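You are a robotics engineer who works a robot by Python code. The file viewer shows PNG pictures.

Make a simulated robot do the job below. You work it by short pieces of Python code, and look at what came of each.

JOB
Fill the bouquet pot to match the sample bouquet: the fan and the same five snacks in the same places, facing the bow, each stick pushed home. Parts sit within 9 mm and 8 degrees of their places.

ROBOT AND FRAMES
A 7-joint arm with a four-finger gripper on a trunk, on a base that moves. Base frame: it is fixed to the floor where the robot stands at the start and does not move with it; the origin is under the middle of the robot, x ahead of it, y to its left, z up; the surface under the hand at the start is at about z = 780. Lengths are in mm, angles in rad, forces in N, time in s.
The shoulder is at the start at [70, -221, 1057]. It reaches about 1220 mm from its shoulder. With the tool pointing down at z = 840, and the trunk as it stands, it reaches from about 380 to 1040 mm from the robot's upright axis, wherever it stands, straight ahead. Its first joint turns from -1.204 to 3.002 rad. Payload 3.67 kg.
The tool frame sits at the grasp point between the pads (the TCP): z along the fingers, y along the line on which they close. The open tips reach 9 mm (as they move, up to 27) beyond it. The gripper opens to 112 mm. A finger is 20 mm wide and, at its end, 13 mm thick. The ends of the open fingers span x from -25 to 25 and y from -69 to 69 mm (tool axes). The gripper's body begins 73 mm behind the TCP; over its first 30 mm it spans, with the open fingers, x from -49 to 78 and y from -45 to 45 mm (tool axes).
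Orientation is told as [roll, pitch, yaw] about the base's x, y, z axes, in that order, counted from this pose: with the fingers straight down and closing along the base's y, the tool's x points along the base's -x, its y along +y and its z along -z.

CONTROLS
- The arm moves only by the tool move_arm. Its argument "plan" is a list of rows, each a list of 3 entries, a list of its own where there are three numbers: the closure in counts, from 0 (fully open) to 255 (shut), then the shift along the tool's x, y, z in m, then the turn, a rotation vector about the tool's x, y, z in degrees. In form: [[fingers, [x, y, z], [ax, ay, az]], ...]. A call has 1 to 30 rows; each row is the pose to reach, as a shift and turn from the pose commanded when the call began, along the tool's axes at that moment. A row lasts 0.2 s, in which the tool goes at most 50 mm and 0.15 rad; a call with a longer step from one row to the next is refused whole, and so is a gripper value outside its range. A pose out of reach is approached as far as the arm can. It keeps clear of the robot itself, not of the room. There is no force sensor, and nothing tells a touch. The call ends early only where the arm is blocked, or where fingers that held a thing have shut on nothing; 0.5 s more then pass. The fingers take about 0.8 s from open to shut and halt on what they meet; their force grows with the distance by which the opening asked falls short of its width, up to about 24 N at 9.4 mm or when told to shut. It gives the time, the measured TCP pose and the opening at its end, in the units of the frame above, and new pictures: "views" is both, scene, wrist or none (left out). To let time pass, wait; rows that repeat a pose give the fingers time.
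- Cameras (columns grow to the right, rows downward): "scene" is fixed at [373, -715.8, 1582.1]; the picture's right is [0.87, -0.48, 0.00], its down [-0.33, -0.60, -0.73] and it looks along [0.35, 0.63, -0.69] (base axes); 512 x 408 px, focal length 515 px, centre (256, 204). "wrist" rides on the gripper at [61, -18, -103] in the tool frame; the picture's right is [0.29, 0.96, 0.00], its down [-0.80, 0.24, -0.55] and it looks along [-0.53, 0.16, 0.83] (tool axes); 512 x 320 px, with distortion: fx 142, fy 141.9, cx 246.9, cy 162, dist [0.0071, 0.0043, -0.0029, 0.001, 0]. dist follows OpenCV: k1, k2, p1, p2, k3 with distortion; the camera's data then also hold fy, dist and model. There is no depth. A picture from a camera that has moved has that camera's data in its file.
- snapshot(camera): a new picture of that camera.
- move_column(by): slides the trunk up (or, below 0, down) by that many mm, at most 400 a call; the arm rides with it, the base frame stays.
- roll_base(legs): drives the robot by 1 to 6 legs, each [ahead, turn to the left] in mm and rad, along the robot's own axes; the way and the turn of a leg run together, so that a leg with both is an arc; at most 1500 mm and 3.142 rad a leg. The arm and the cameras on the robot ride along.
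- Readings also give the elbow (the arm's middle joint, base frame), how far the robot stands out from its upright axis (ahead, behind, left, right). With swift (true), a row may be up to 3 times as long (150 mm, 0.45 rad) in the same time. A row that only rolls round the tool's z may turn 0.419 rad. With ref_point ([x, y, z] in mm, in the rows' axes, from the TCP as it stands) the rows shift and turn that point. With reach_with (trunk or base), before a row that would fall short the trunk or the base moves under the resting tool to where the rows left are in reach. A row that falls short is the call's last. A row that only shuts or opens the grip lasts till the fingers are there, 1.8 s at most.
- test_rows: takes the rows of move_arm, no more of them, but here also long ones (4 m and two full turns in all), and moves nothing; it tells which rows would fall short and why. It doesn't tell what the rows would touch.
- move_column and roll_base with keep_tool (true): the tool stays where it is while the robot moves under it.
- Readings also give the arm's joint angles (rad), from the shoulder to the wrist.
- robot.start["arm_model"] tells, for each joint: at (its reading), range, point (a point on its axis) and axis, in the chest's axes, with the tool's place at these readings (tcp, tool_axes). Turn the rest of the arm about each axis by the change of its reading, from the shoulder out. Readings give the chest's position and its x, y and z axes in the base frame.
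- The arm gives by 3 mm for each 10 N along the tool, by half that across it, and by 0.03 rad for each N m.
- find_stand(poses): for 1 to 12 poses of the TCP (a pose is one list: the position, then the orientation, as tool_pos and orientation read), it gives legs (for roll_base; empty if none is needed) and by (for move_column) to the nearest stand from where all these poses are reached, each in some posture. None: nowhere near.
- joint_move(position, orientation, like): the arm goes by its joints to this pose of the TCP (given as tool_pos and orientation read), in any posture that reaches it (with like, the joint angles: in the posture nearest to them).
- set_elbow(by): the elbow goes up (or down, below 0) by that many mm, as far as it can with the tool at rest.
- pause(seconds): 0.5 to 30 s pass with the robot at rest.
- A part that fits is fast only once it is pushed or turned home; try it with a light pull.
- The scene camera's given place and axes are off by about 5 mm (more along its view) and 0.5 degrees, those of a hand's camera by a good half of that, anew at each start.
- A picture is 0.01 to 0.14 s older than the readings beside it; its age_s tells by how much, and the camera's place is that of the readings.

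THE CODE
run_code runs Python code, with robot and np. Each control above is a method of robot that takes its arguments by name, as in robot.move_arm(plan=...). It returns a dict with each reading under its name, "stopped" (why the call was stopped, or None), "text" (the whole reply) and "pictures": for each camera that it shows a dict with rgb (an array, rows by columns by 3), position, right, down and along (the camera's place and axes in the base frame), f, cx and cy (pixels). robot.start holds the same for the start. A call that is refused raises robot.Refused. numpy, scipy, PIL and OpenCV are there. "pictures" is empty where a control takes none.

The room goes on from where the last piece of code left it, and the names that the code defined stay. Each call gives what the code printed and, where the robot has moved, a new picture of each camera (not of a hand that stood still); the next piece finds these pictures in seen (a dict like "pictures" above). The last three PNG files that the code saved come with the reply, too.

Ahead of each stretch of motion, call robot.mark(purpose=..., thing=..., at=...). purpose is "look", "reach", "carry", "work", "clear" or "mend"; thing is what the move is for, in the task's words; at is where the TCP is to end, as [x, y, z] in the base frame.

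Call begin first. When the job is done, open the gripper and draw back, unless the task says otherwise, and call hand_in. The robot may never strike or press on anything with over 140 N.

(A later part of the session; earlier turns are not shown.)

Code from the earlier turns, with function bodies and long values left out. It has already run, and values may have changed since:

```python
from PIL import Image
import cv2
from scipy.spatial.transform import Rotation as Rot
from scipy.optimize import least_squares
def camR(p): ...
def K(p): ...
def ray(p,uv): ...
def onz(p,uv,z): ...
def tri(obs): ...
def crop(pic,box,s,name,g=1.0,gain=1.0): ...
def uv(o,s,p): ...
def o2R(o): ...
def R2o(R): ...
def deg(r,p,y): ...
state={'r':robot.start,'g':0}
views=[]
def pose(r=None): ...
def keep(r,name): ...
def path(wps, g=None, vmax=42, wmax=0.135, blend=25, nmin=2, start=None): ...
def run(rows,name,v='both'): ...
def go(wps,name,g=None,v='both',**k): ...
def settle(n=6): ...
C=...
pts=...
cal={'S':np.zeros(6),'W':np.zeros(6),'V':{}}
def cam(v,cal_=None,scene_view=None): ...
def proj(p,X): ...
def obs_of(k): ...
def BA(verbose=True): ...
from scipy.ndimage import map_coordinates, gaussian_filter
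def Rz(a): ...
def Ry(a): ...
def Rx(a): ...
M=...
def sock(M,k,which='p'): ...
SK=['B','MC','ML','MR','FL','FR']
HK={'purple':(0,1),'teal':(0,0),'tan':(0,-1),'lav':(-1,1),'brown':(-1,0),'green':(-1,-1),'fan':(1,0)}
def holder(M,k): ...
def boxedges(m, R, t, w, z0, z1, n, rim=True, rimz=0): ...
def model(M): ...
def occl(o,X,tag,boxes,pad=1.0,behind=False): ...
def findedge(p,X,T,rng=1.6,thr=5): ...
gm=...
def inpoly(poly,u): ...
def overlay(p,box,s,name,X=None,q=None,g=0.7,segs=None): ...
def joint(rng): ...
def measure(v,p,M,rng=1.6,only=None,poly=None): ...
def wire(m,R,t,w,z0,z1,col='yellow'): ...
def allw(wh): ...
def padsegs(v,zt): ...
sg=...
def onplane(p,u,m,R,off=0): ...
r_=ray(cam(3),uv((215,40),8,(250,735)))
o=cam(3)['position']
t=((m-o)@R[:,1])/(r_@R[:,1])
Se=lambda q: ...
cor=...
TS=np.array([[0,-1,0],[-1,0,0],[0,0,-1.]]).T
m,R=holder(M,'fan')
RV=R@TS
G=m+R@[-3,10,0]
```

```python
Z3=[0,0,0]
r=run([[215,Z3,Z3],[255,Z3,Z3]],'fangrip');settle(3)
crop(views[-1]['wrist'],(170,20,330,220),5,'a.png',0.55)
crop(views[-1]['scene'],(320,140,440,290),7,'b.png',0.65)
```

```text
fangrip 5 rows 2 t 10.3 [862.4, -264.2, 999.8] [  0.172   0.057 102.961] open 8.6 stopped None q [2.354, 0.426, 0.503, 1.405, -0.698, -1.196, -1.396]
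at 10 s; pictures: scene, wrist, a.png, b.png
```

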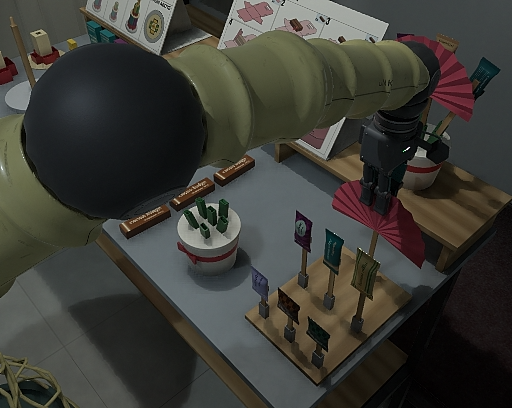

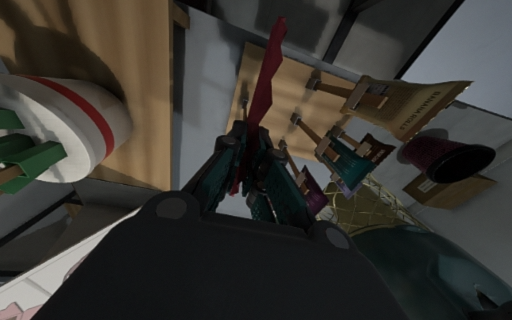

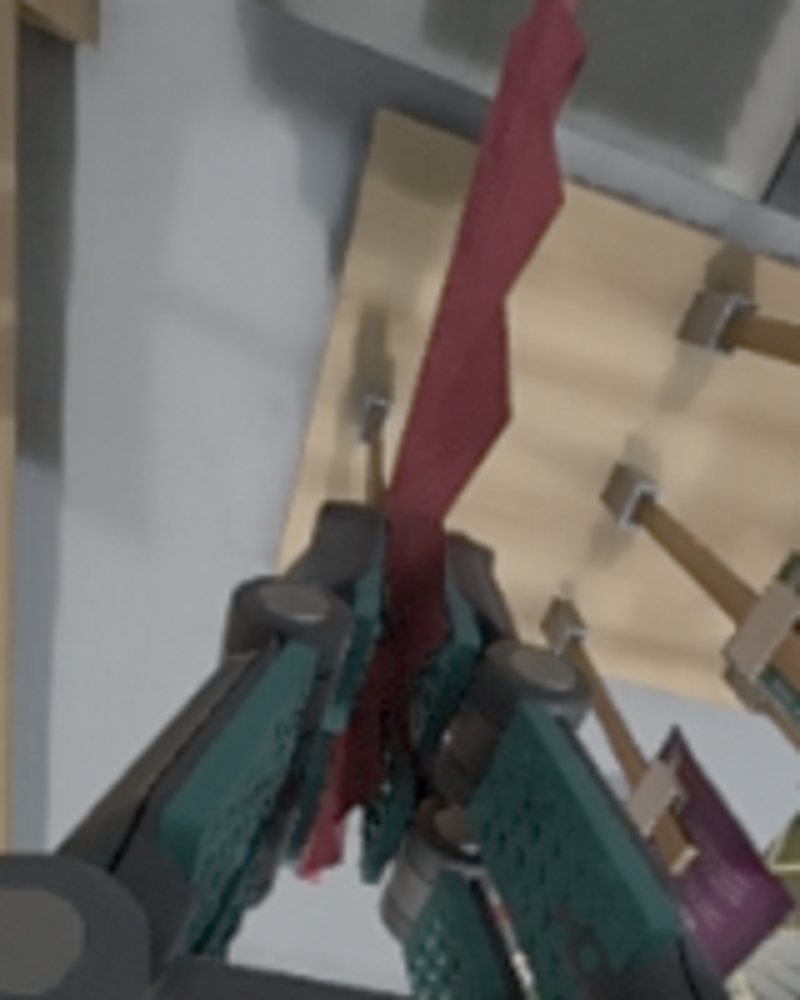

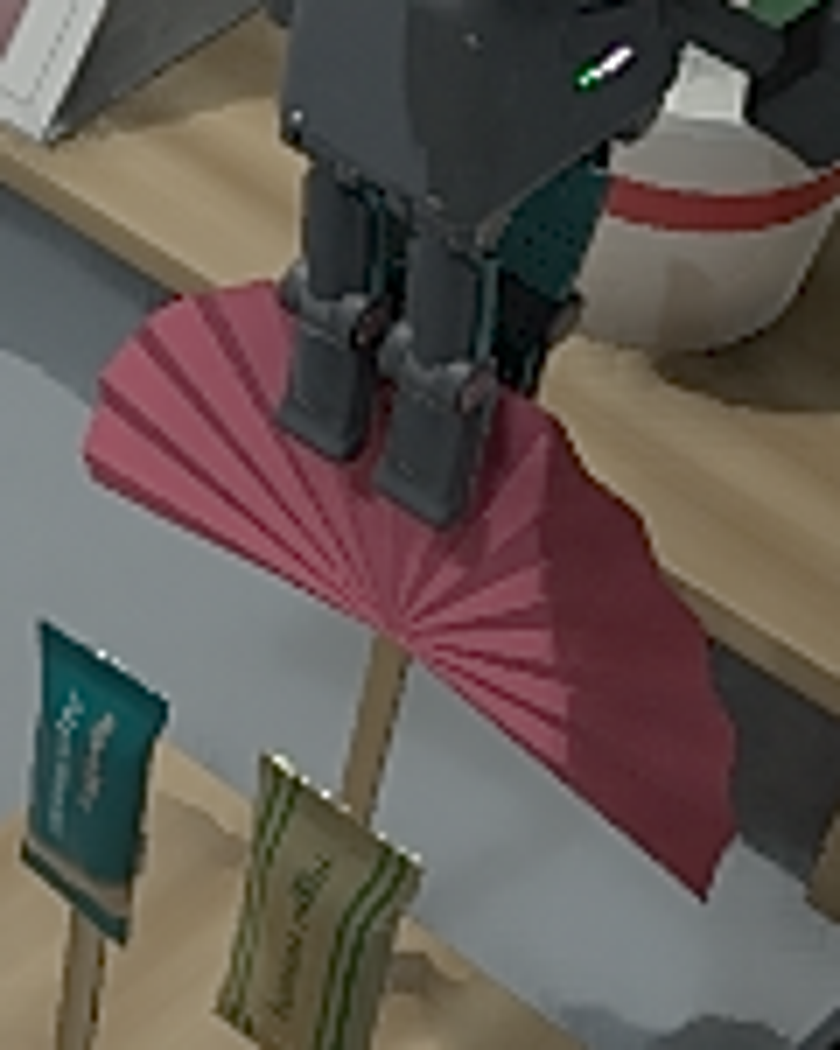

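```python
H=dict(tip=np.array([10,-3,209.]),R=TS.T.copy())   # held stick: tip and frame in tool axes
def target(k,h,H_=None,off=(0,0)):
    H_=H_ or H; m,R=sock(M,k); Rt=R@H_['R'].T
    return m+R@[off[0],off[1],h]-Rt@H_['tip'],Rt
p,R=pose()
T=target('B',14)
print(T[0],np.degrees(R2o(T[1])))
rows=path([(p+[0,0,125],R),(T[0]+[25,-25,12],T[1]),T],blend=45,vmax=36)
print(robot.test_rows(plan=rows)['text'])
robot.mark(purpose="carry",thing="fan",at=target('B',-35)[0].tolist())
r=run(rows,'fanover');settle(4)
def held(v,H_=None):
    H_=H_ or H;w=views[v];return w['p']+w['R']@H_['tip'],w['R']@H_['R']
def show(k,v=None,L=70,lines=True,g=0.6):
    v=len(views)-1 if v is None else v
    m,R=sock(M,k);t,Rs=held(v);sg=wire(m,R,M['t'],M['w'],-34,0)+wire(t,Rs,3,10,0,L,'cyan')
    for p,nm,hw,up,dn,s in((cam(v),'a.png',18,18,36,16),(cam('S',None,v),'b.png',24,45,27,12)):
        c=proj(p,m)[0].round().astype(int);box=(c[0]-hw,c[1]-up,c[0]+hw,c[1]+dn)
        overlay(p,box,s,'t1.bmp',g=g);overlay(p,box,s,'t2.bmp',segs=sg,g=g)
        Image.fromarray(np.hstack([np.array(Image.open('t1.bmp')),np.array(Image.open('t2.bmp'))])).save(nm)
    print('tip in socket frame',R.T@(t-m),'tilt',Rot.from_matrix(R.T@Rs).as_rotvec(degrees=True))
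show('B')
```

```text
[ 686.903  -57.011 1134.396] [  6.921  -0.    103.15 ]
every row is in reach
fanover 6 rows 13 t 13.4 [685.4, -59.9, 1131.6] [  6.589  -0.172 103.304] open 8.6 stopped None q [2.628, 0.274, 0.653, 1.677, -0.485, -1.33, -1.114]
tip in socket frame [-0.529 -1.904 10.964] tilt [ 0.153 -0.332  0.173]
at 13 s; pictures: scene, wrist, a.png, b.png
```

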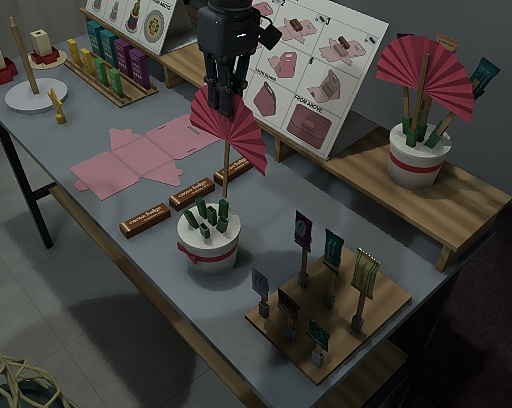

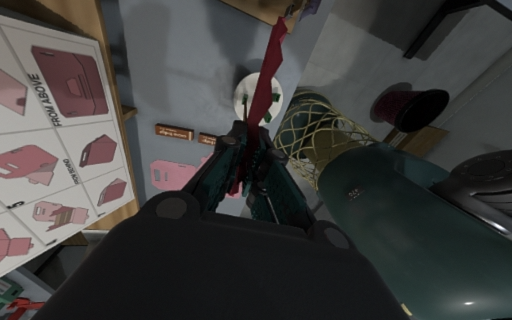

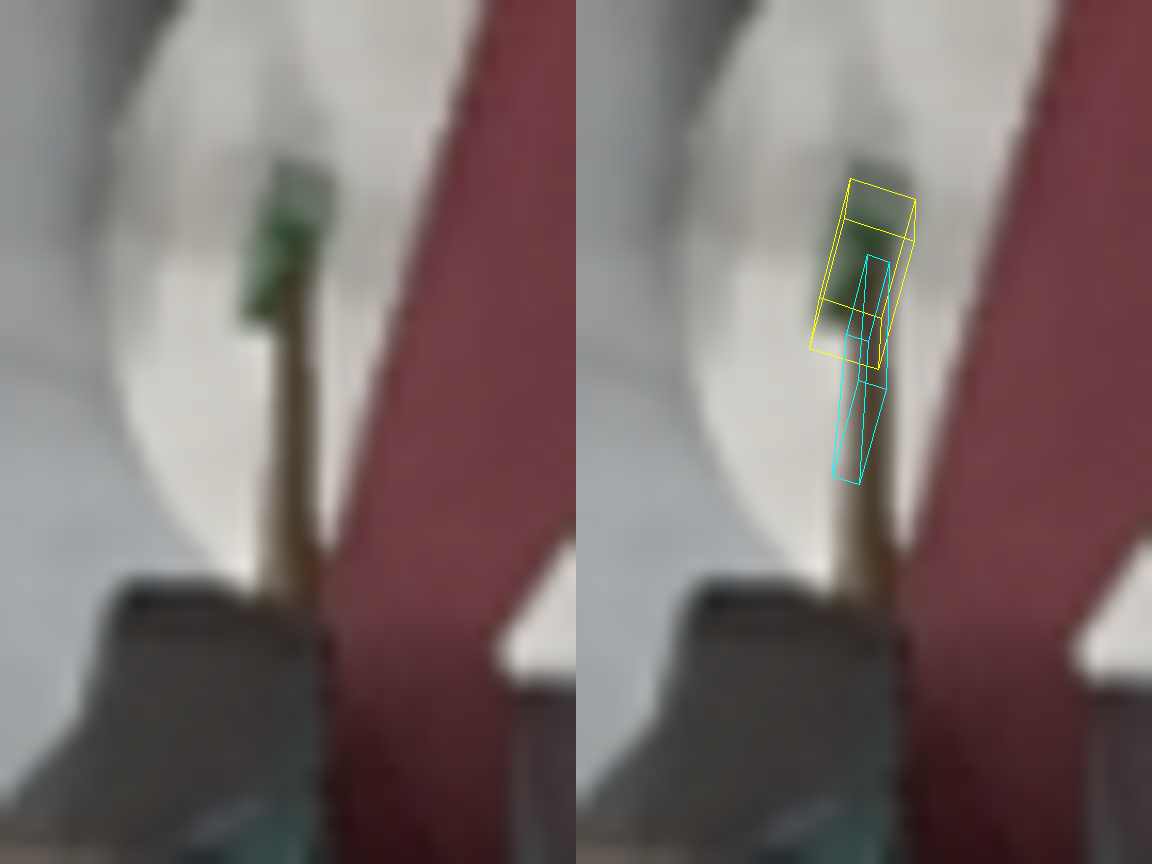

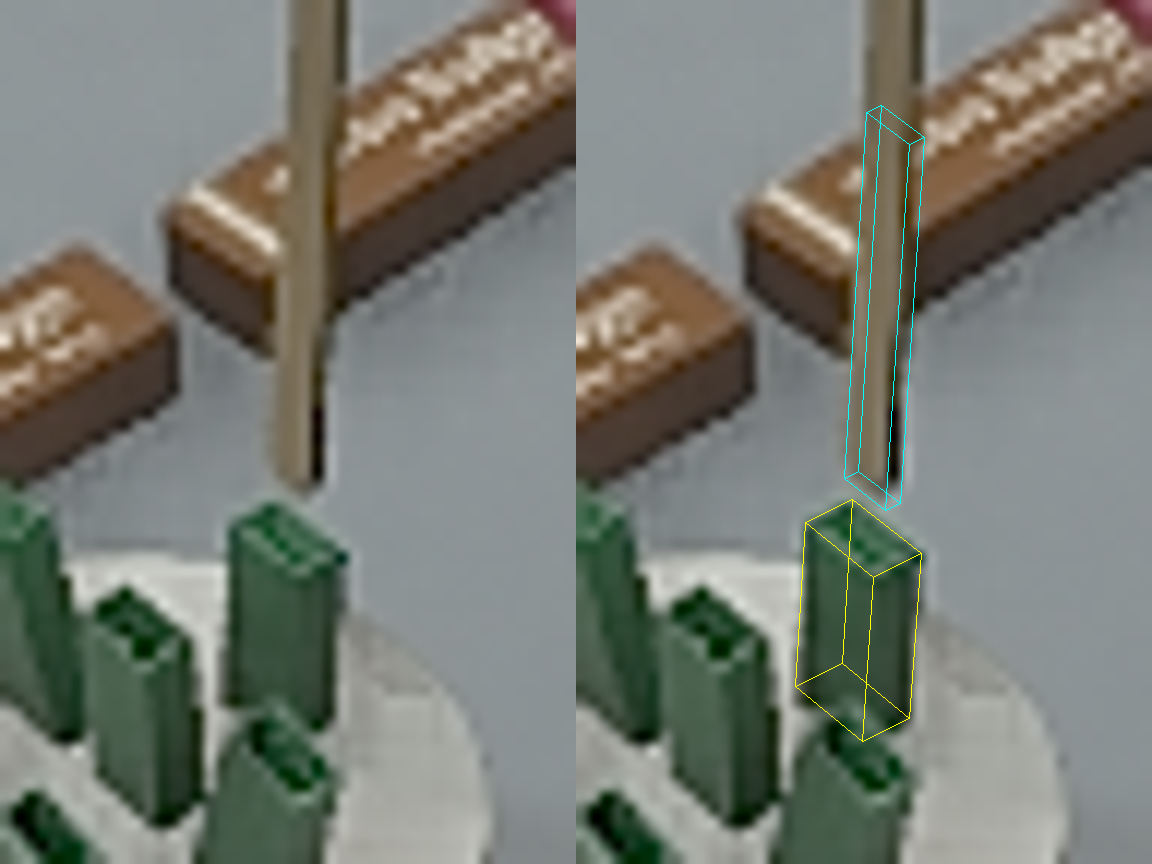

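```python
XP={k:tri([(cam(v),u) for v,u in obs_of(k)])[0] for k in pts}
X=np.array(list(XP.values()));p=cam(6);X=X[((X-p['position'])@p['along'])>30]
overlay(p,(0,0,300,240),5,'a.png',X=X,segs=allw('p')[-1:],g=0.8)
overlay(p,(225,60,295,135),14,'b.png',segs=allw('p'),g=0.8)
```

```text
at 13 s; pictures: a.png, b.png
```

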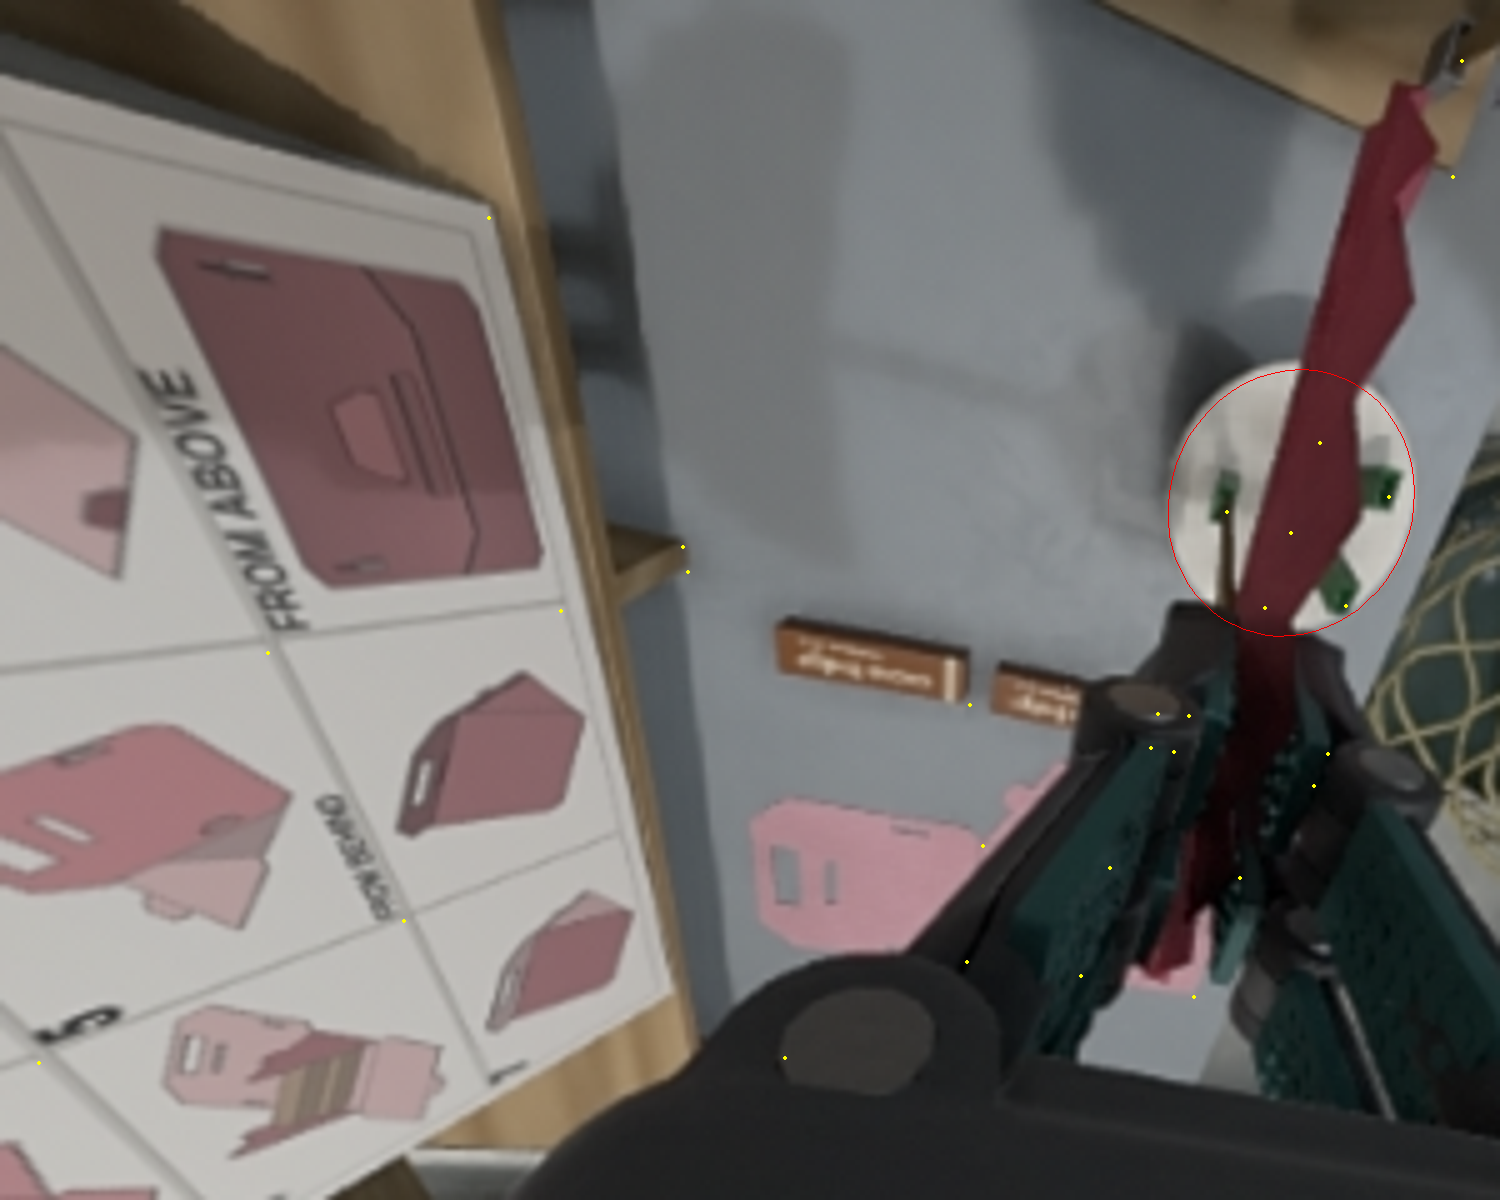

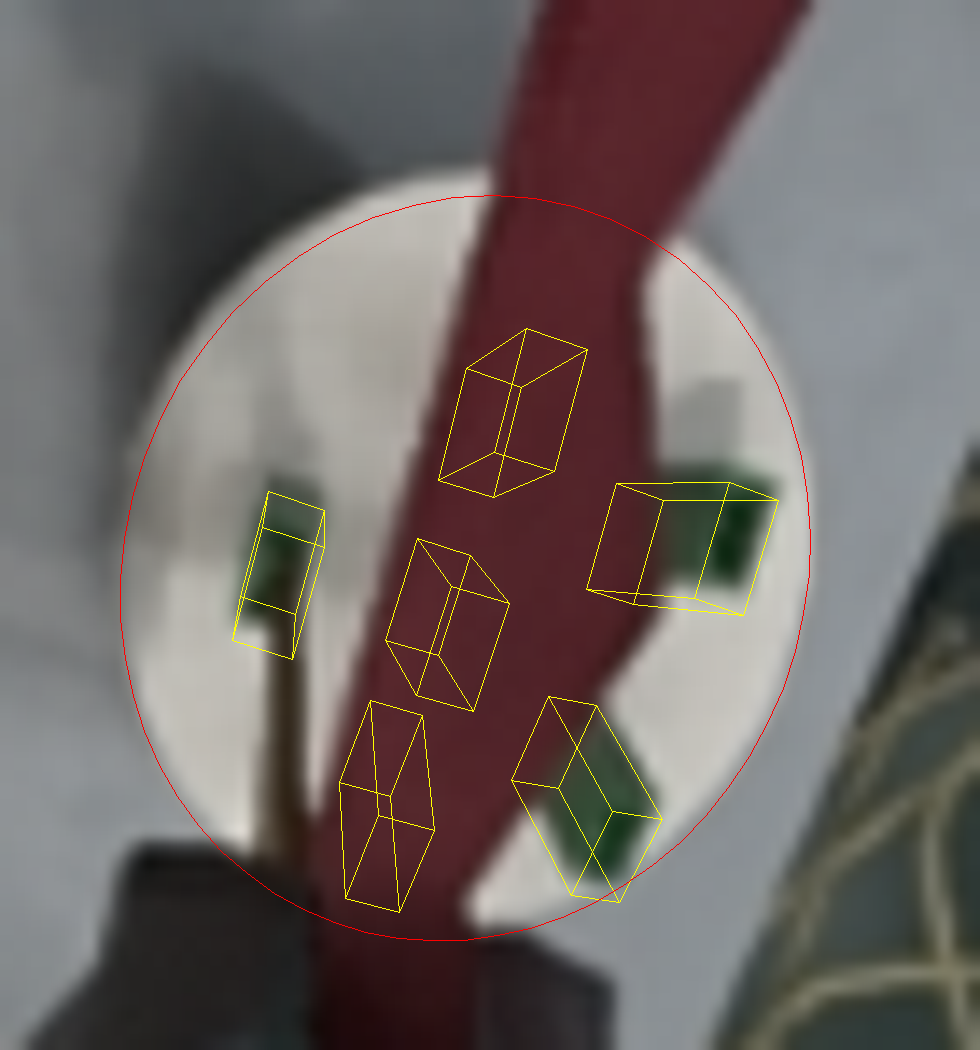

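```python
for v,w in enumerate(views): print(v,w['R'].T@(w['wrist']['position']-w['p']),w['R'].T@w['wrist']['along'],w['R'].T@w['wrist']['right'])
print(state['r']['text'])
C['W6']=(6,(0,0),5)
for k,q in dict(bdBR=(493,207),g4=(562,601),g1=(269,638),g2=(404,912),g3=(42,1052),rFL=(1456,168),leg1=(685,543),leg2=(689,566),p2=(1197,991)).items(): pts[k]['W6']=q
gm[6]=[(0,320),(110,215),(180,190),(213,135),(232,118),(240,108),(250,106),(272,20),(290,15),(274,105),(262,122),(292,155),(322,215),(352,235),(420,320)]
gm[4]=[(0,320),(110,215),(165,185),(190,125),(218,112),(236,115),(243,100),(252,95),(275,15),(297,20),(280,120),(310,155),(322,215),(352,235),(420,320)]
def joint(rng,vs=(0,1,2,3,4,6),sv=(.3,.06)):
    names=list(pts);vs=list(vs);mk=list(M)
    X0=np.array([tri([(cam(v),u) for v,u in obs_of(k)])[0] for k in names])
    O={v:([],[]) for v in vs+['S']}
    for i,k in enumerate(names):
        for v,u in obs_of(k): O[v][0].append(i);O[v][1].append(u)
    EM={v:measure(v,cam(v,None,2),M,rng,poly=None if v=='S' else gm.get(v,gm['open'])) for v in O}
    n=12+6*len(vs);n2=n+len(mk);cache={}
    def un(x): return {'S':x[:6],'W':x[6:12],'V':{v:x[12+6*i:18+6*i] for i,v in enumerate(vs)}},dict(zip(mk,x[n:n2])),x[n2:].reshape(-1,3)
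    m0=np.array([M[k] for k in mk],float)
    def f(x):
        c,m,X=un(x);key=x[n:n2].tobytes()
        if key not in cache: cache[key]=model(m)[0][0]
        XE=cache[key];r=[]
        for v in O:
            p=cam(v,c)
            if O[v][0]: r.append(((proj(p,X[O[v][0]])-np.array(O[v][1]))/0.35).ravel())
            i,q,nn=EM[v]; r.append(((proj(p,XE[i])-q)*nn).sum(1)/0.35)
        r=np.concatenate(r);r=[np.sign(r)*np.sqrt(2*(np.sqrt(1+r*r)-1))]
        r.append(c['S']/[4,4,7,.4,.4,.4]);r.append(c['W']/[2.5,2.5,3.5,.3,.3,.3]);r.append((x[n:n2]-m0)/5)
        for v in vs: r.append(c['V'][v]/np.repeat(sv,3))
        zp=X[[names.index(k) for k in('p1','p2','pa','pb','pc','pd')],2]; r.append((zp-zp.mean())/0.5)
        return np.concatenate(r)
    s=least_squares(f,np.r_[cal['S'],cal['W'],np.concatenate([cal['V'].get(v,np.zeros(6)) for v in vs]),m0,X0.ravel()],x_scale='jac',max_nfev=15,diff_step=None)
    c,m,X=un(s.x);cal.update(c);M.update(m)
    sd=np.sqrt(np.diag(np.linalg.inv(s.jac.T@s.jac)))
    print('cost',s.cost,len(s.fun),'S',c['S'],sd[:6]);print('W',c['W'],sd[6:12])
    for v in vs: print('  ',v,c['V'][v])
    print(' '.join(f'{k}={m[k]:.1f}' for i,k in enumerate(mk)))
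    return EM
for rg in (2.5,1.3): EM=joint(rg)
EM=joint(1.2,sv=(1,.2))
```

```text
0 [  60.881  -19.061 -102.   ] [-0.53   0.161  0.833] [ 0.289  0.957 -0.001]
1 [  61.581  -17.864 -102.37 ] [-0.532  0.159  0.832] [0.287 0.958 0.   ]
2 [  61.079  -18.835 -103.085] [-0.531  0.158  0.832] [0.289 0.957 0.002]
3 [  61.166  -18.19  -105.096] [-0.532  0.159  0.832] [0.289 0.957 0.002]
4 [  60.467  -18.532 -103.096] [-0.53   0.157  0.833] [0.289 0.957 0.003]
5 [  60.587  -18.608 -103.096] [-0.531  0.158  0.832] [0.289 0.957 0.003]
6 [  62.179  -17.006 -102.818] [-0.528  0.158  0.834] [0.288 0.958 0.001]
time_s: 13.4
tool_pos: [685.4, -59.9, 1131.6]
orientation: [0.115, -0.003, 1.803]
opening: 8.6
joint angles: [2.628, 0.274, 0.653, 1.677, -0.485, -1.33, -1.114]
elbow: [344.7, -340.0, 1485.9]
joints allow a turn about the tool's z of: [2.443, -2.269]
trunk travel left (down, up): [-505.0, 335.0]
robot x, y, heading: [-0.5, -2.6, 0.001]
stands out: [774.0, 280.0, 300.0, 431.0]
chest position: [-0.6, -1.6, 1057.3]
chest axes: [[1.0, 0.0, -0.0001], [0.0, 1.0, 0.0004], [0.0001, -0.0004, 1.0]]
cost 831.0536746906329 2087 S [ 3.219 -0.938  5.556 -0.255  0.151  0.033] [1.124 1.298 1.016 0.066 0.064 0.049]
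W [ 2.468 -0.973 -4.513  0.303 -0.13   0.001] [0.308 0.61  0.445 0.045 0.054 0.054]
   0 [ 0.228  0.001 -0.566  0.038 -0.056  0.023]
   1 [-0.648  0.226  0.216 -0.059  0.002 -0.066]
   2 [ 0.285 -0.321  0.072  0.095  0.015  0.079]
   3 [-0.063 -0.561  0.834  0.061  0.043  0.018]
   4 [ 0.267  0.144 -0.533 -0.02   0.023 -0.027]
   6 [-0.034  0.497 -0.057 -0.103 -0.032 -0.027]
px=630.0 py=-81.1 pz=877.3 pyaw=13.2 pr=59.7 qx=1065.8 qy=-150.4 qz=967.9 qyaw=192.5 Bu=38.0 Bh=36.9 Ba=6.9 Cu=8.1 Ch=36.9 Ca=-0.2 Mu=8.0 Mv=35.7 Mh=35.7 Ma=0.2 Mb=16.7 Fu=-29.0 Fv=24.9 Fh=35.4 Fa=-12.9 Fb=13.6 Ft=3.0 w=16.8 t=9.5 sw=9.9 st=3.0 rx=762.2 ry=-296.7 rz=792.3 ryaw=13.0 rdu=100.0 rdv=65.0 rfu=109.1 hh=34.0 hw=16.6 ht=9.8 ru0=-125.6 ru1=133.8 rv0=-89.6 rv1=89.7
cost 389.7110421629251 2099 S [ 2.612 -0.552  5.523 -0.24   0.186  0.031] [1.11  1.28  1.007 0.065 0.064 0.049]
W [ 2.484 -1.097 -4.52   0.298 -0.137  0.001] [0.303 0.604 0.443 0.044 0.054 0.054]
   0 [ 0.181 -0.066 -0.494  0.018 -0.049  0.006]
   1 [-0.627  0.238  0.192 -0.059 -0.019 -0.078]
   2 [ 0.314 -0.323  0.111  0.1    0.01   0.091]
   3 [-0.04  -0.557  0.757  0.073  0.051  0.019]
   4 [ 0.253  0.195 -0.572 -0.012  0.036 -0.013]
   6 [-0.045  0.498 -0.029 -0.108 -0.035 -0.024]
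px=630.0 py=-81.1 pz=877.1 pyaw=13.2 pr=59.7 qx=1066.0 qy=-150.4 qz=967.8 qyaw=192.4 Bu=38.0 Bh=36.8 Ba=6.9 Cu=7.8 Ch=37.1 Ca=-0.5 Mu=8.1 Mv=35.7 Mh=35.7 Ma=0.2 Mb=16.6 Fu=-29.0 Fv=24.9 Fh=35.5 Fa=-12.9 Fb=13.6 Ft=2.6 w=16.7 t=9.6 sw=9.7 st=3.1 rx=762.1 ry=-296.8 rz=792.5 ryaw=13.0 rdu=100.0 rdv=65.0 rfu=109.2 hh=34.0 hw=16.7 ht=9.9 ru0=-124.9 ru1=133.9 rv0=-89.6 rv1=89.8
cost 346.48873457396803 2106 S [ 2.56   0.036  6.072 -0.264  0.194  0.091] [1.768 1.602 2.311 0.073 0.102 0.096]
W [ 2.509 -1.857 -3.941  0.31  -0.135  0.055] [0.634 1.054 0.964 0.09  0.116 0.116]
   0 [ 0.579 -0.098 -0.767  0.002 -0.143 -0.053]
   1 [-0.985  0.181 -0.034 -0.062 -0.039 -0.093]
   2 [ 0.482 -0.577  0.414  0.28  -0.034  0.111]
   3 [-0.511 -0.544  1.085  0.097  0.138  0.078]
   4 [ 0.398  0.046 -0.575 -0.041  0.099  0.033]
   6 [ 0.439  0.696 -0.446 -0.138 -0.081 -0.051]
px=629.8 py=-81.6 pz=876.5 pyaw=13.2 pr=59.7 qx=1066.3 qy=-150.6 qz=966.0 qyaw=192.4 Bu=37.9 Bh=36.8 Ba=6.9 Cu=7.8 Ch=37.1 Ca=-0.3 Mu=8.0 Mv=35.7 Mh=35.7 Ma=0.1 Mb=16.6 Fu=-29.0 Fv=24.9 Fh=35.4 Fa=-12.8 Fb=13.5 Ft=2.8 w=16.7 t=9.6 sw=9.7 st=3.2 rx=761.6 ry=-297.4 rz=791.7 ryaw=13.0 rdu=99.9 rdv=65.0 rfu=109.4 hh=34.3 hw=16.7 ht=10.0 ru0=-125.0 ru1=133.9 rv0=-89.6 rv1=89.8
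at 13 s; pictures: none, as the robot has not moved
```

```python
EM=joint(1.2,sv=(.7,.1))
CT=np.mean([w['R'].T@(w['wrist']['position']-w['p']) for w in views],0)
CR=Rot.from_matrix([camR(w['wrist'])@w['R'] for w in views]).mean().as_matrix()
CTc=CT+CR.T@cal['W'][:3];CRc=Rot.from_rotvec(np.radians(cal['W'][3:])).as_matrix().T@CR
def wcam(v,p,R):
    c=dict(views[v]['wrist']);c['position']=p+R@CTc;c['right'],c['down'],c['along']=CRc@R.T;return c
def fused(v):
    w=views[v];R2=Rot.from_matrix(camR(w['wrist'])).as_matrix().T@CR
    R=Rot.from_matrix([R2,w['R']]).mean().as_matrix()
    return (w['p']+w['wrist']['position']-R@CT)/2,R
GP=[(0,320),(110,215),(180,190),(211,135),(228,118),(272,122),(296,155),(322,215),(352,235),(420,320)]
placed=[]
def placedboxes():
    b=[]
    for k,(z0,z1,hw) in placed:
        m,R=sock(M,k);b.append((m+R[:,2]*z0/2,R,[2,5,z0/2],'x'));b.append((m+R@[-6,0,(z0+z1)/2],R,[9,hw,(z1-z0)/2],'x'))
    return b
def rv(x): return Rot.from_rotvec(np.radians(x)).as_matrix()
def locate(k,v=None,L=70,Lmin=6,g=0.6,rngs=(2.2,1.4,1.1),spoly=None,upd=True,sp=(2,2,.3,1,1)):
    v=len(views)-1 if v is None else v
    p0,R_0=fused(v);Sc=cam('S',None,v)
    (X,T,N1,N2),boxes,tag=model(M);sel=np.array([t[0]=='p' for t in tag]);X,T,N1,N2,tag=X[sel],T[sel],N1[sel],N2[sel],tag[sel]
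    boxes=[b for b in boxes if b[3][0]=='p']+placedboxes()
    e=boxedges(np.zeros(3),np.eye(3),3,10,Lmin,L,16,False)
    def un(x):
        p=p0+x[:3];R=rv(x[3:6])@R_0;Hn=dict(H);Hn['R']=rv([x[9],x[10],0])@H['R'];Hn['tip']=rv([x[9],x[10],0])@H['tip']+x[6:9]
        return p,R,Hn,p+R@Hn['tip'],R@Hn['R']
    x=np.zeros(11)
    for rg in rngs:
        p,R,Hn,t,Rs=un(x);Wc=wcam(v,p,R);o=Wc['position']
        hb=[(t+Rs@H['box'][0],Rs,H['box'][1],'x')];sb=[(t+Rs[:,2]*60,Rs,[1.5,5,60],'x')]
        d=o-X;vis=(((d*N1).sum(1)*(d*N2).sum(1)<0)|(tag=='prim'))&~occl(o,X,tag,boxes+hb+sb,2)&~((tag!='prim')&occl(o,X,tag,boxes,1.5,True))&~inpoly(GP,proj(Wc,X))
        q,n,ok,_=findedge(Wc,X[vis],T[vis],rg,7);A=(X[vis][ok],q[ok],n[ok]);Bs=[]
        for c,poly in((Wc,GP),(Sc,spoly)):
            Y=t+e[0]@Rs.T;d=(c['position']-Y)@Rs
            vis=((d*e[2]).sum(1)*(d*e[3]).sum(1)<0)&~occl(c['position'],Y,np.array(['s']*len(Y)),boxes+hb,0.5)
            if poly: vis&=~inpoly(poly,proj(c,Y))
            if vis.sum()==0: Bs.append((np.zeros((0,3)),np.zeros((0,2)),np.zeros((0,2))));continue
            q,n,ok,_=findedge(c,Y[vis],e[1][vis]@Rs.T,min(rg,1.4) if c is Wc else rg,7);Bs.append((e[0][vis][ok],q[ok],n[ok]))
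        def f(x):
            p,R,Hn,t,Rs=un(x);Wc=wcam(v,p,R)
            r=np.concatenate([((proj(Wc,A[0])-A[1])*A[2]).sum(1)]+[((proj(c,t+b[0]@Rs.T)-b[1])*b[2]).sum(1) for c,b in zip((Wc,Sc),Bs) if len(b[0])])/0.4
            return np.r_[np.sign(r)*np.sqrt(2*(np.sqrt(1+r*r)-1)),x/[.6,.6,.6,.12,.12,.12,*sp]]
        s=least_squares(f,x);x=s.x
    p,R,Hn,t,Rs=un(x);m,Rm=sock(M,k);Wc=wcam(v,p,R)
    print('x',x,'n',len(A[0]),[len(b[0]) for b in Bs],'cost',round(s.cost,1),'tip in hand',Hn['tip'])
    print('tip in socket frame',Rm.T@(t-m),'tilt',Rot.from_matrix(Rm.T@Rs).as_rotvec(degrees=True))
    sg=wire(m,Rm,M['t'],M['w'],-34,0)+wire(t,Rs,3,10,0,L,'cyan')+allw('p')[-1:]
    for c,nm,hw,up,dn,s in((Wc,'a.png',18,18,36,16),(Sc,'b.png',24,45,27,12)):
        u=proj(c,m)[0].round().astype(int);box=(u[0]-hw,u[1]-up,u[0]+hw,u[1]+dn)
        overlay(c,box,s,'t1.bmp',g=g);overlay(c,box,s,'t2.bmp',segs=sg,g=g)
        Image.fromarray(np.hstack([np.array(Image.open('t1.bmp')),np.array(Image.open('t2.bmp'))])).save(nm)
    if upd: H.update(Hn)
    return p,R
H['tip']=np.array([10,-3,206.]);H['box']=(np.array([-4.5,0,162]),[3,100,60])
est=locate('B',L=100)
```

```text
cost 348.8104699224708 2101 S [ 2.575 -0.019  5.861 -0.242  0.196  0.064] [1.431 1.471 1.773 0.068 0.082 0.072]
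W [ 2.549 -1.61  -4.21   0.3   -0.158  0.032] [0.486 0.891 0.753 0.058 0.079 0.08 ]
   0 [ 0.396 -0.049 -0.69  -0.005 -0.09  -0.027]
   1 [-0.914  0.313  0.157 -0.062 -0.012 -0.077]
   2 [ 0.395 -0.653  0.2    0.147 -0.02   0.103]
   3 [-0.271 -0.692  0.996  0.076  0.101  0.034]
   4 [ 0.489  0.122 -0.59  -0.021  0.054  0.006]
   6 [ 0.105  0.831 -0.241 -0.1   -0.051 -0.035]
px=630.0 py=-81.4 pz=876.7 pyaw=13.2 pr=59.7 qx=1066.2 qy=-150.6 qz=966.8 qyaw=192.4 Bu=37.9 Bh=36.8 Ba=6.9 Cu=7.8 Ch=37.0 Ca=-0.3 Mu=8.0 Mv=35.7 Mh=35.7 Ma=0.1 Mb=16.6 Fu=-29.0 Fv=24.9 Fh=35.3 Fa=-12.8 Fb=13.5 Ft=2.7 w=16.7 t=9.6 sw=9.7 st=3.2 rx=761.9 ry=-297.2 rz=792.0 ryaw=13.0 rdu=99.9 rdv=65.0 rfu=109.3 hh=34.1 hw=16.7 ht=10.0 ru0=-125.0 ru1=133.9 rv0=-89.6 rv1=89.8
x [-0.345 -0.037  0.089  0.     0.064 -0.033 -0.379 -0.222 -0.     0.322  0.126] n 44 [31, 27] cost 13.1 tip in hand [ 10.073  -4.38  205.957]
tip in socket frame [-1.127 -1.985 12.97 ] tilt [-0.037 -0.579  0.13 ]
at 13 s; pictures: a.png, b.png
```

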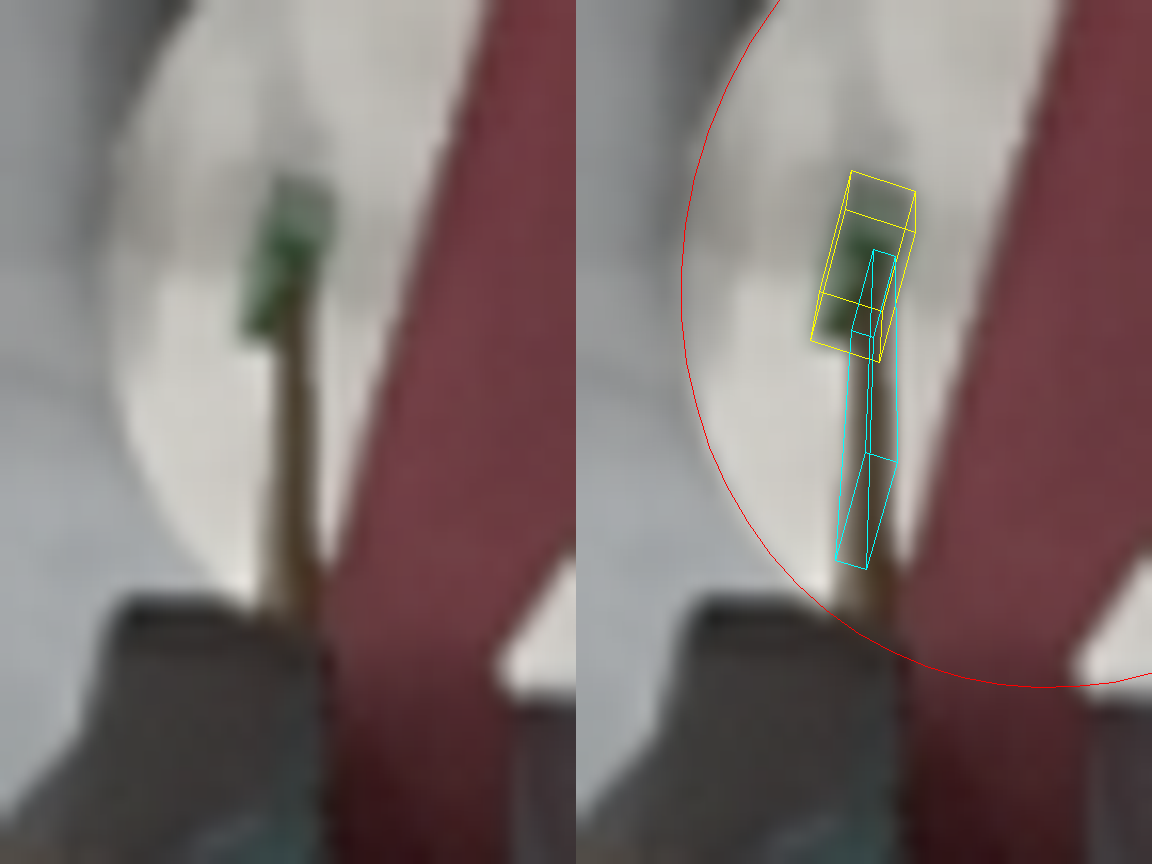

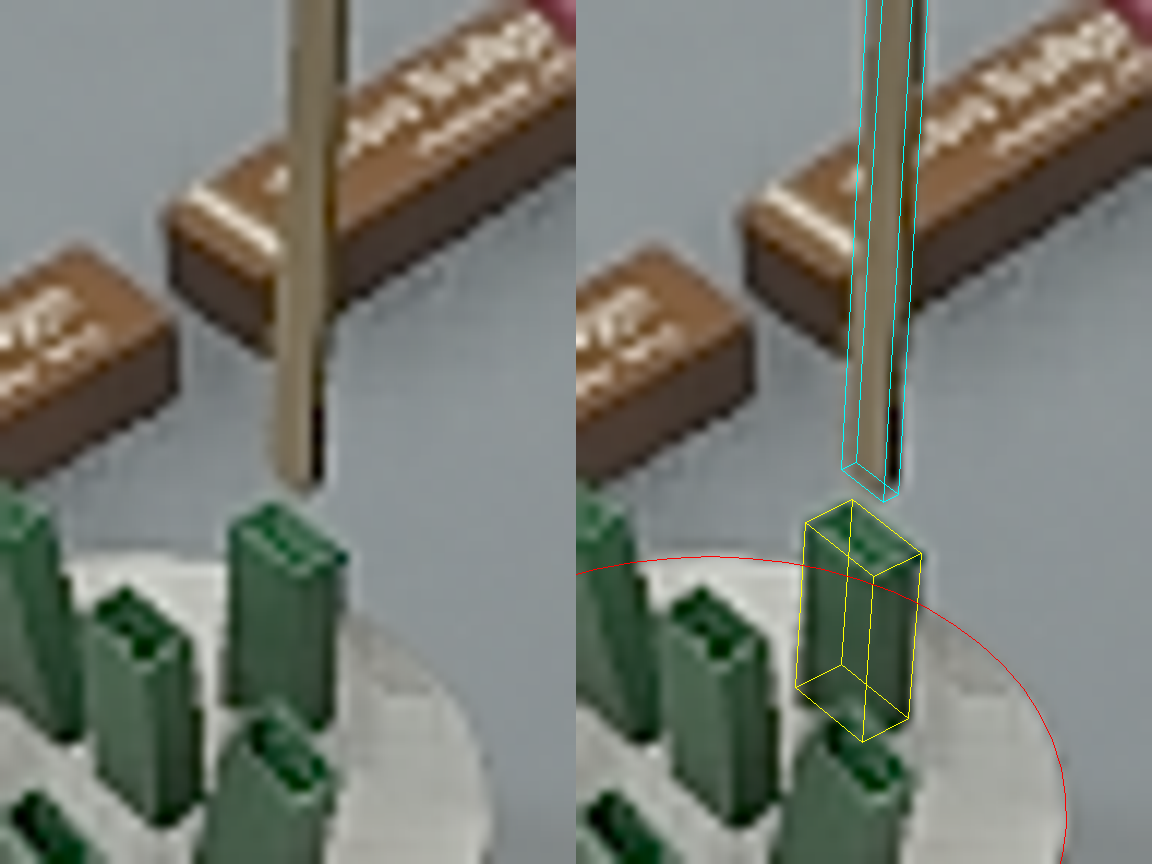

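```python
m,R=sock(M,'B','q');Sb=lambda q:uv((190,0),4,q)
print('sample stick top',onplane(cam('S'),Sb((946,217)),m,R,0)-[0,0,m[2]])
for c,u in((cam(2),uv((170,90),7,(764,583))),(cam(2),uv((170,90),7,(83,441))),(cam('S'),Sb((744,309))),(cam('S'),Sb((1116,488)))): print('corner',onplane(c,u,m,R,-2)-[0,0,m[2]])
def ins(k,hs,est,name,v='both',g=None):
    p,R=est;rows=[]
    for i,h in enumerate(hs):
        q,Rt=target(k,h);rows.append([255 if g is None else g[i],(R.T@(q-p)/1000).tolist(),Rot.from_matrix(R.T@Rt).as_rotvec(degrees=True).tolist()])
    r=run(rows,name,v);state['cmd']=target(k,hs[-1]);return r
r=ins('B',[8,4,0,-4,-9,-15],est,'fanin');settle(3)
est=locate('B',L=100,Lmin=22,upd=False)
```

```text
sample stick top [ -0.     -0.743 165.157]
corner [ -2.    -98.694  73.508]
corner [-2.    69.685 78.844]
corner [ -2.    -98.887  74.229]
corner [-2.    99.731 75.527]
fanin 7 rows 6 t 15.1 [686.0, -57.9, 1103.6] [  7.334  -0.115 103.419] open 8.6 stopped None q [2.601, 0.264, 0.644, 1.693, -0.49, -1.299, -1.108]
x [-0.412  0.356  0.452  0.036  0.077 -0.023 -0.757 -0.128  0.    -0.338  0.576] n 59 [28, 26] cost 21.3 tip in hand [ 11.385  -3.295 205.868]
tip in socket frame [ -0.189  -0.712 -13.521] tilt [-0.552  0.619  0.166]
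at 15 s; pictures: scene, wrist, a.png, b.png
```

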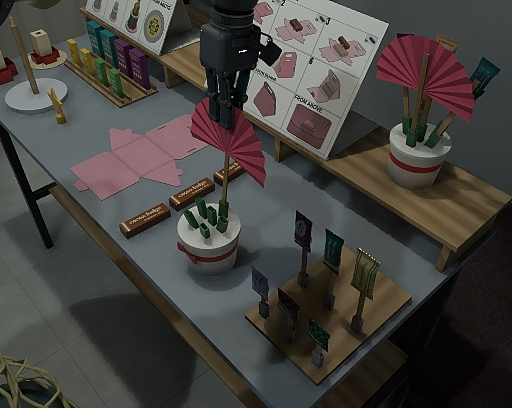

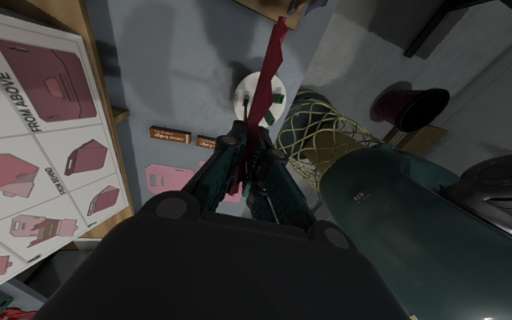

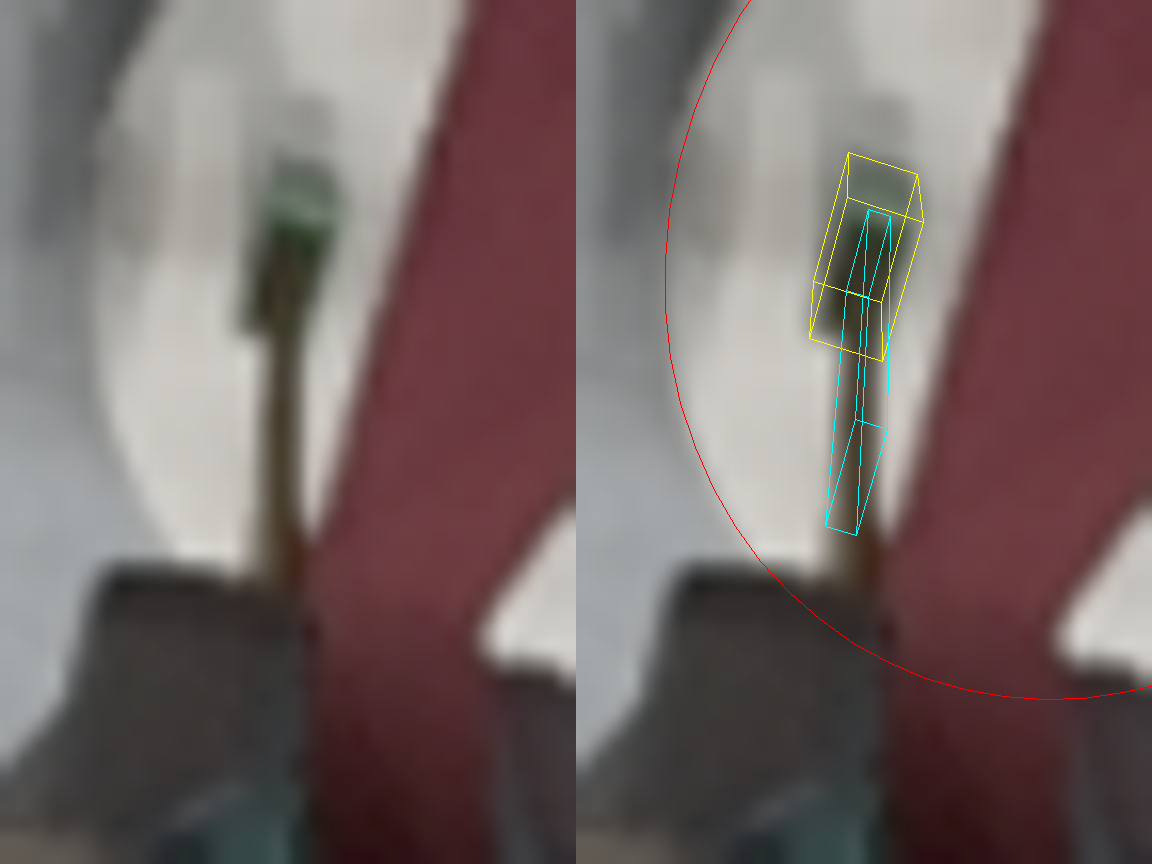

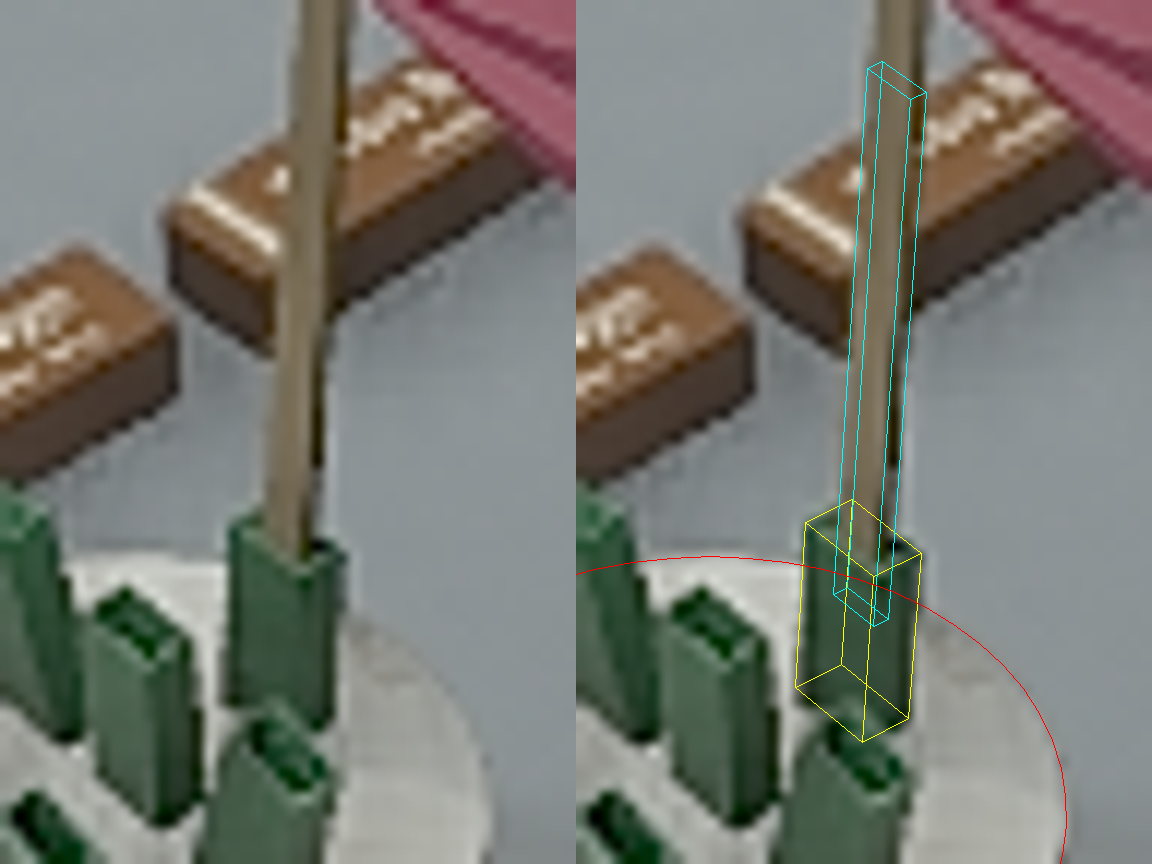

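```python
def axial(k,ds,name,g=255,v='both'):
    p,R=pose();a=R.T@sock(M,k)[1][:,2]
    gs=g if isinstance(g,list) else [g]*len(ds)
    r=run([[gg,(a*d/1000).tolist(),Z3] for d,gg in zip(ds,gs)],name,v)
    if v: settle(3)
    return r
def depth(k,v=None):
    v=len(views)-1 if v is None else v
    p,R=fused(v);m,Rm=sock(M,k);return Rm.T@(p+R@H['tip']-m)
def shift(c,v0,v1,box):
    a=np.asarray(views[v0][c]['rgb'],float);b=np.asarray(views[v1][c]['rgb'],float)
    a=gaussian_filter(a,(.8,.8,0));b=gaussian_filter(b,(.8,.8,0))
    yy,xx=np.mgrid[box[1]:box[3],box[0]:box[2]];A=a[yy,xx].ravel()
    res=cv2.matchTemplate(b.astype(np.float32),a[yy,xx].astype(np.float32),cv2.TM_SQDIFF);y0,x0=max(box[1]-25,0),max(box[0]-25,0)
    sub=res[y0:box[1]+26,x0:box[0]+26];j,i=np.unravel_index(sub.argmin(),sub.shape)
    f=lambda x:np.stack([map_coordinates(b[...,ch],[yy+x[1],xx+x[0]],order=1) for ch in range(3)],-1).ravel()*x[2]-A
    return least_squares(f,[i+x0-box[0]+.01,j+y0-box[1]+.01,1],loss='soft_l1',f_scale=3).x[:2]
def moved(k,h,v0,v1,hw=12,off=(-4,0)):
    m,R=sock(M,k);X=m+R@[off[0],off[1],h];S=cam('S');u=proj(S,X)[0];d=proj(S,X+R[:,2])[0]-u;c=u.round().astype(int)
    s=shift('scene',v0,v1,(c[0]-hw,c[1]-hw,c[0]+hw,c[1]+hw));return round(float(s@d/(d@d)),2),s
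potbox=(174,238,244,280)
robot.mark(purpose="work",thing="fan",at=target('B',-35)[0].tolist())
r=axial('B',[-7,-14,-19,-23,-26],'fanpush')
print(depth('B'),moved('B',112,7,8),'pot',shift('scene',7,8,potbox),'in hand',shift('wrist',7,8,(262,30,290,70)))
```

```text
fanpush 8 rows 5 t 16.2 [682.1, -58.0, 1085.9] [  6.99   -0.115 103.247] open 8.6 stopped None q [2.594, 0.264, 0.635, 1.724, -0.503, -1.257, -1.098]
[  1.682   1.53  -31.83 ] (-17.64, array([-0.955,  8.48 ])) pot [-0.009  0.   ] in hand [ 0.19  -0.155]
at 16 s; pictures: scene, wrist
```

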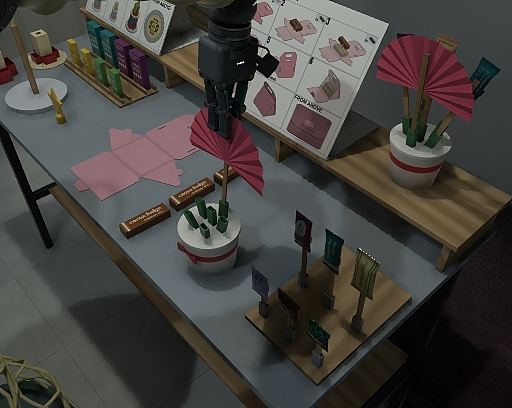

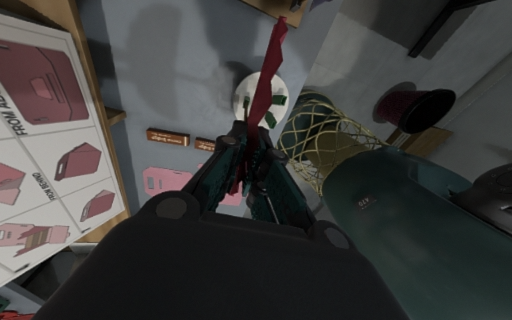

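```python
def fanseg(m,R,c=90):
    a=np.radians(np.linspace(-9,189,30));o=np.c_[np.full(30,-2),100*np.cos(a),c+100*np.sin(a)]
    return [(m+np.vstack([[-2,0,c],o,[-2,0,c]])@R.T,'yellow')]
overlay(cam('S',None,8),(180,95,280,225),8,'a.png',segs=fanseg(*sock(M,'B')))
overlay(cam('S',None,8),(370,25,490,155),8,'b.png',segs=fanseg(*sock(M,'B','q')))
print(state['r']['text'])
```

```text
time_s: 16.2
tool_pos: [682.1, -58.0, 1085.9]
orientation: [0.122, -0.002, 1.802]
opening: 8.6
joint angles: [2.594, 0.264, 0.635, 1.724, -0.503, -1.257, -1.098]
elbow: [359.0, -335.6, 1474.2]
joints allow a turn about the tool's z of: [2.443, -2.269]
trunk travel left (down, up): [-505.0, 335.0]
robot x, y, heading: [-0.5, -2.6, 0.001]
stands out: [775.0, 280.0, 300.0, 424.0]
chest position: [-1.7, -0.2, 1057.0]
chest axes: [[1.0, 0.0001, 0.0006], [-0.0001, 1.0, 0.0003], [-0.0006, -0.0003, 1.0]]
at 16 s; pictures: a.png, b.png
```

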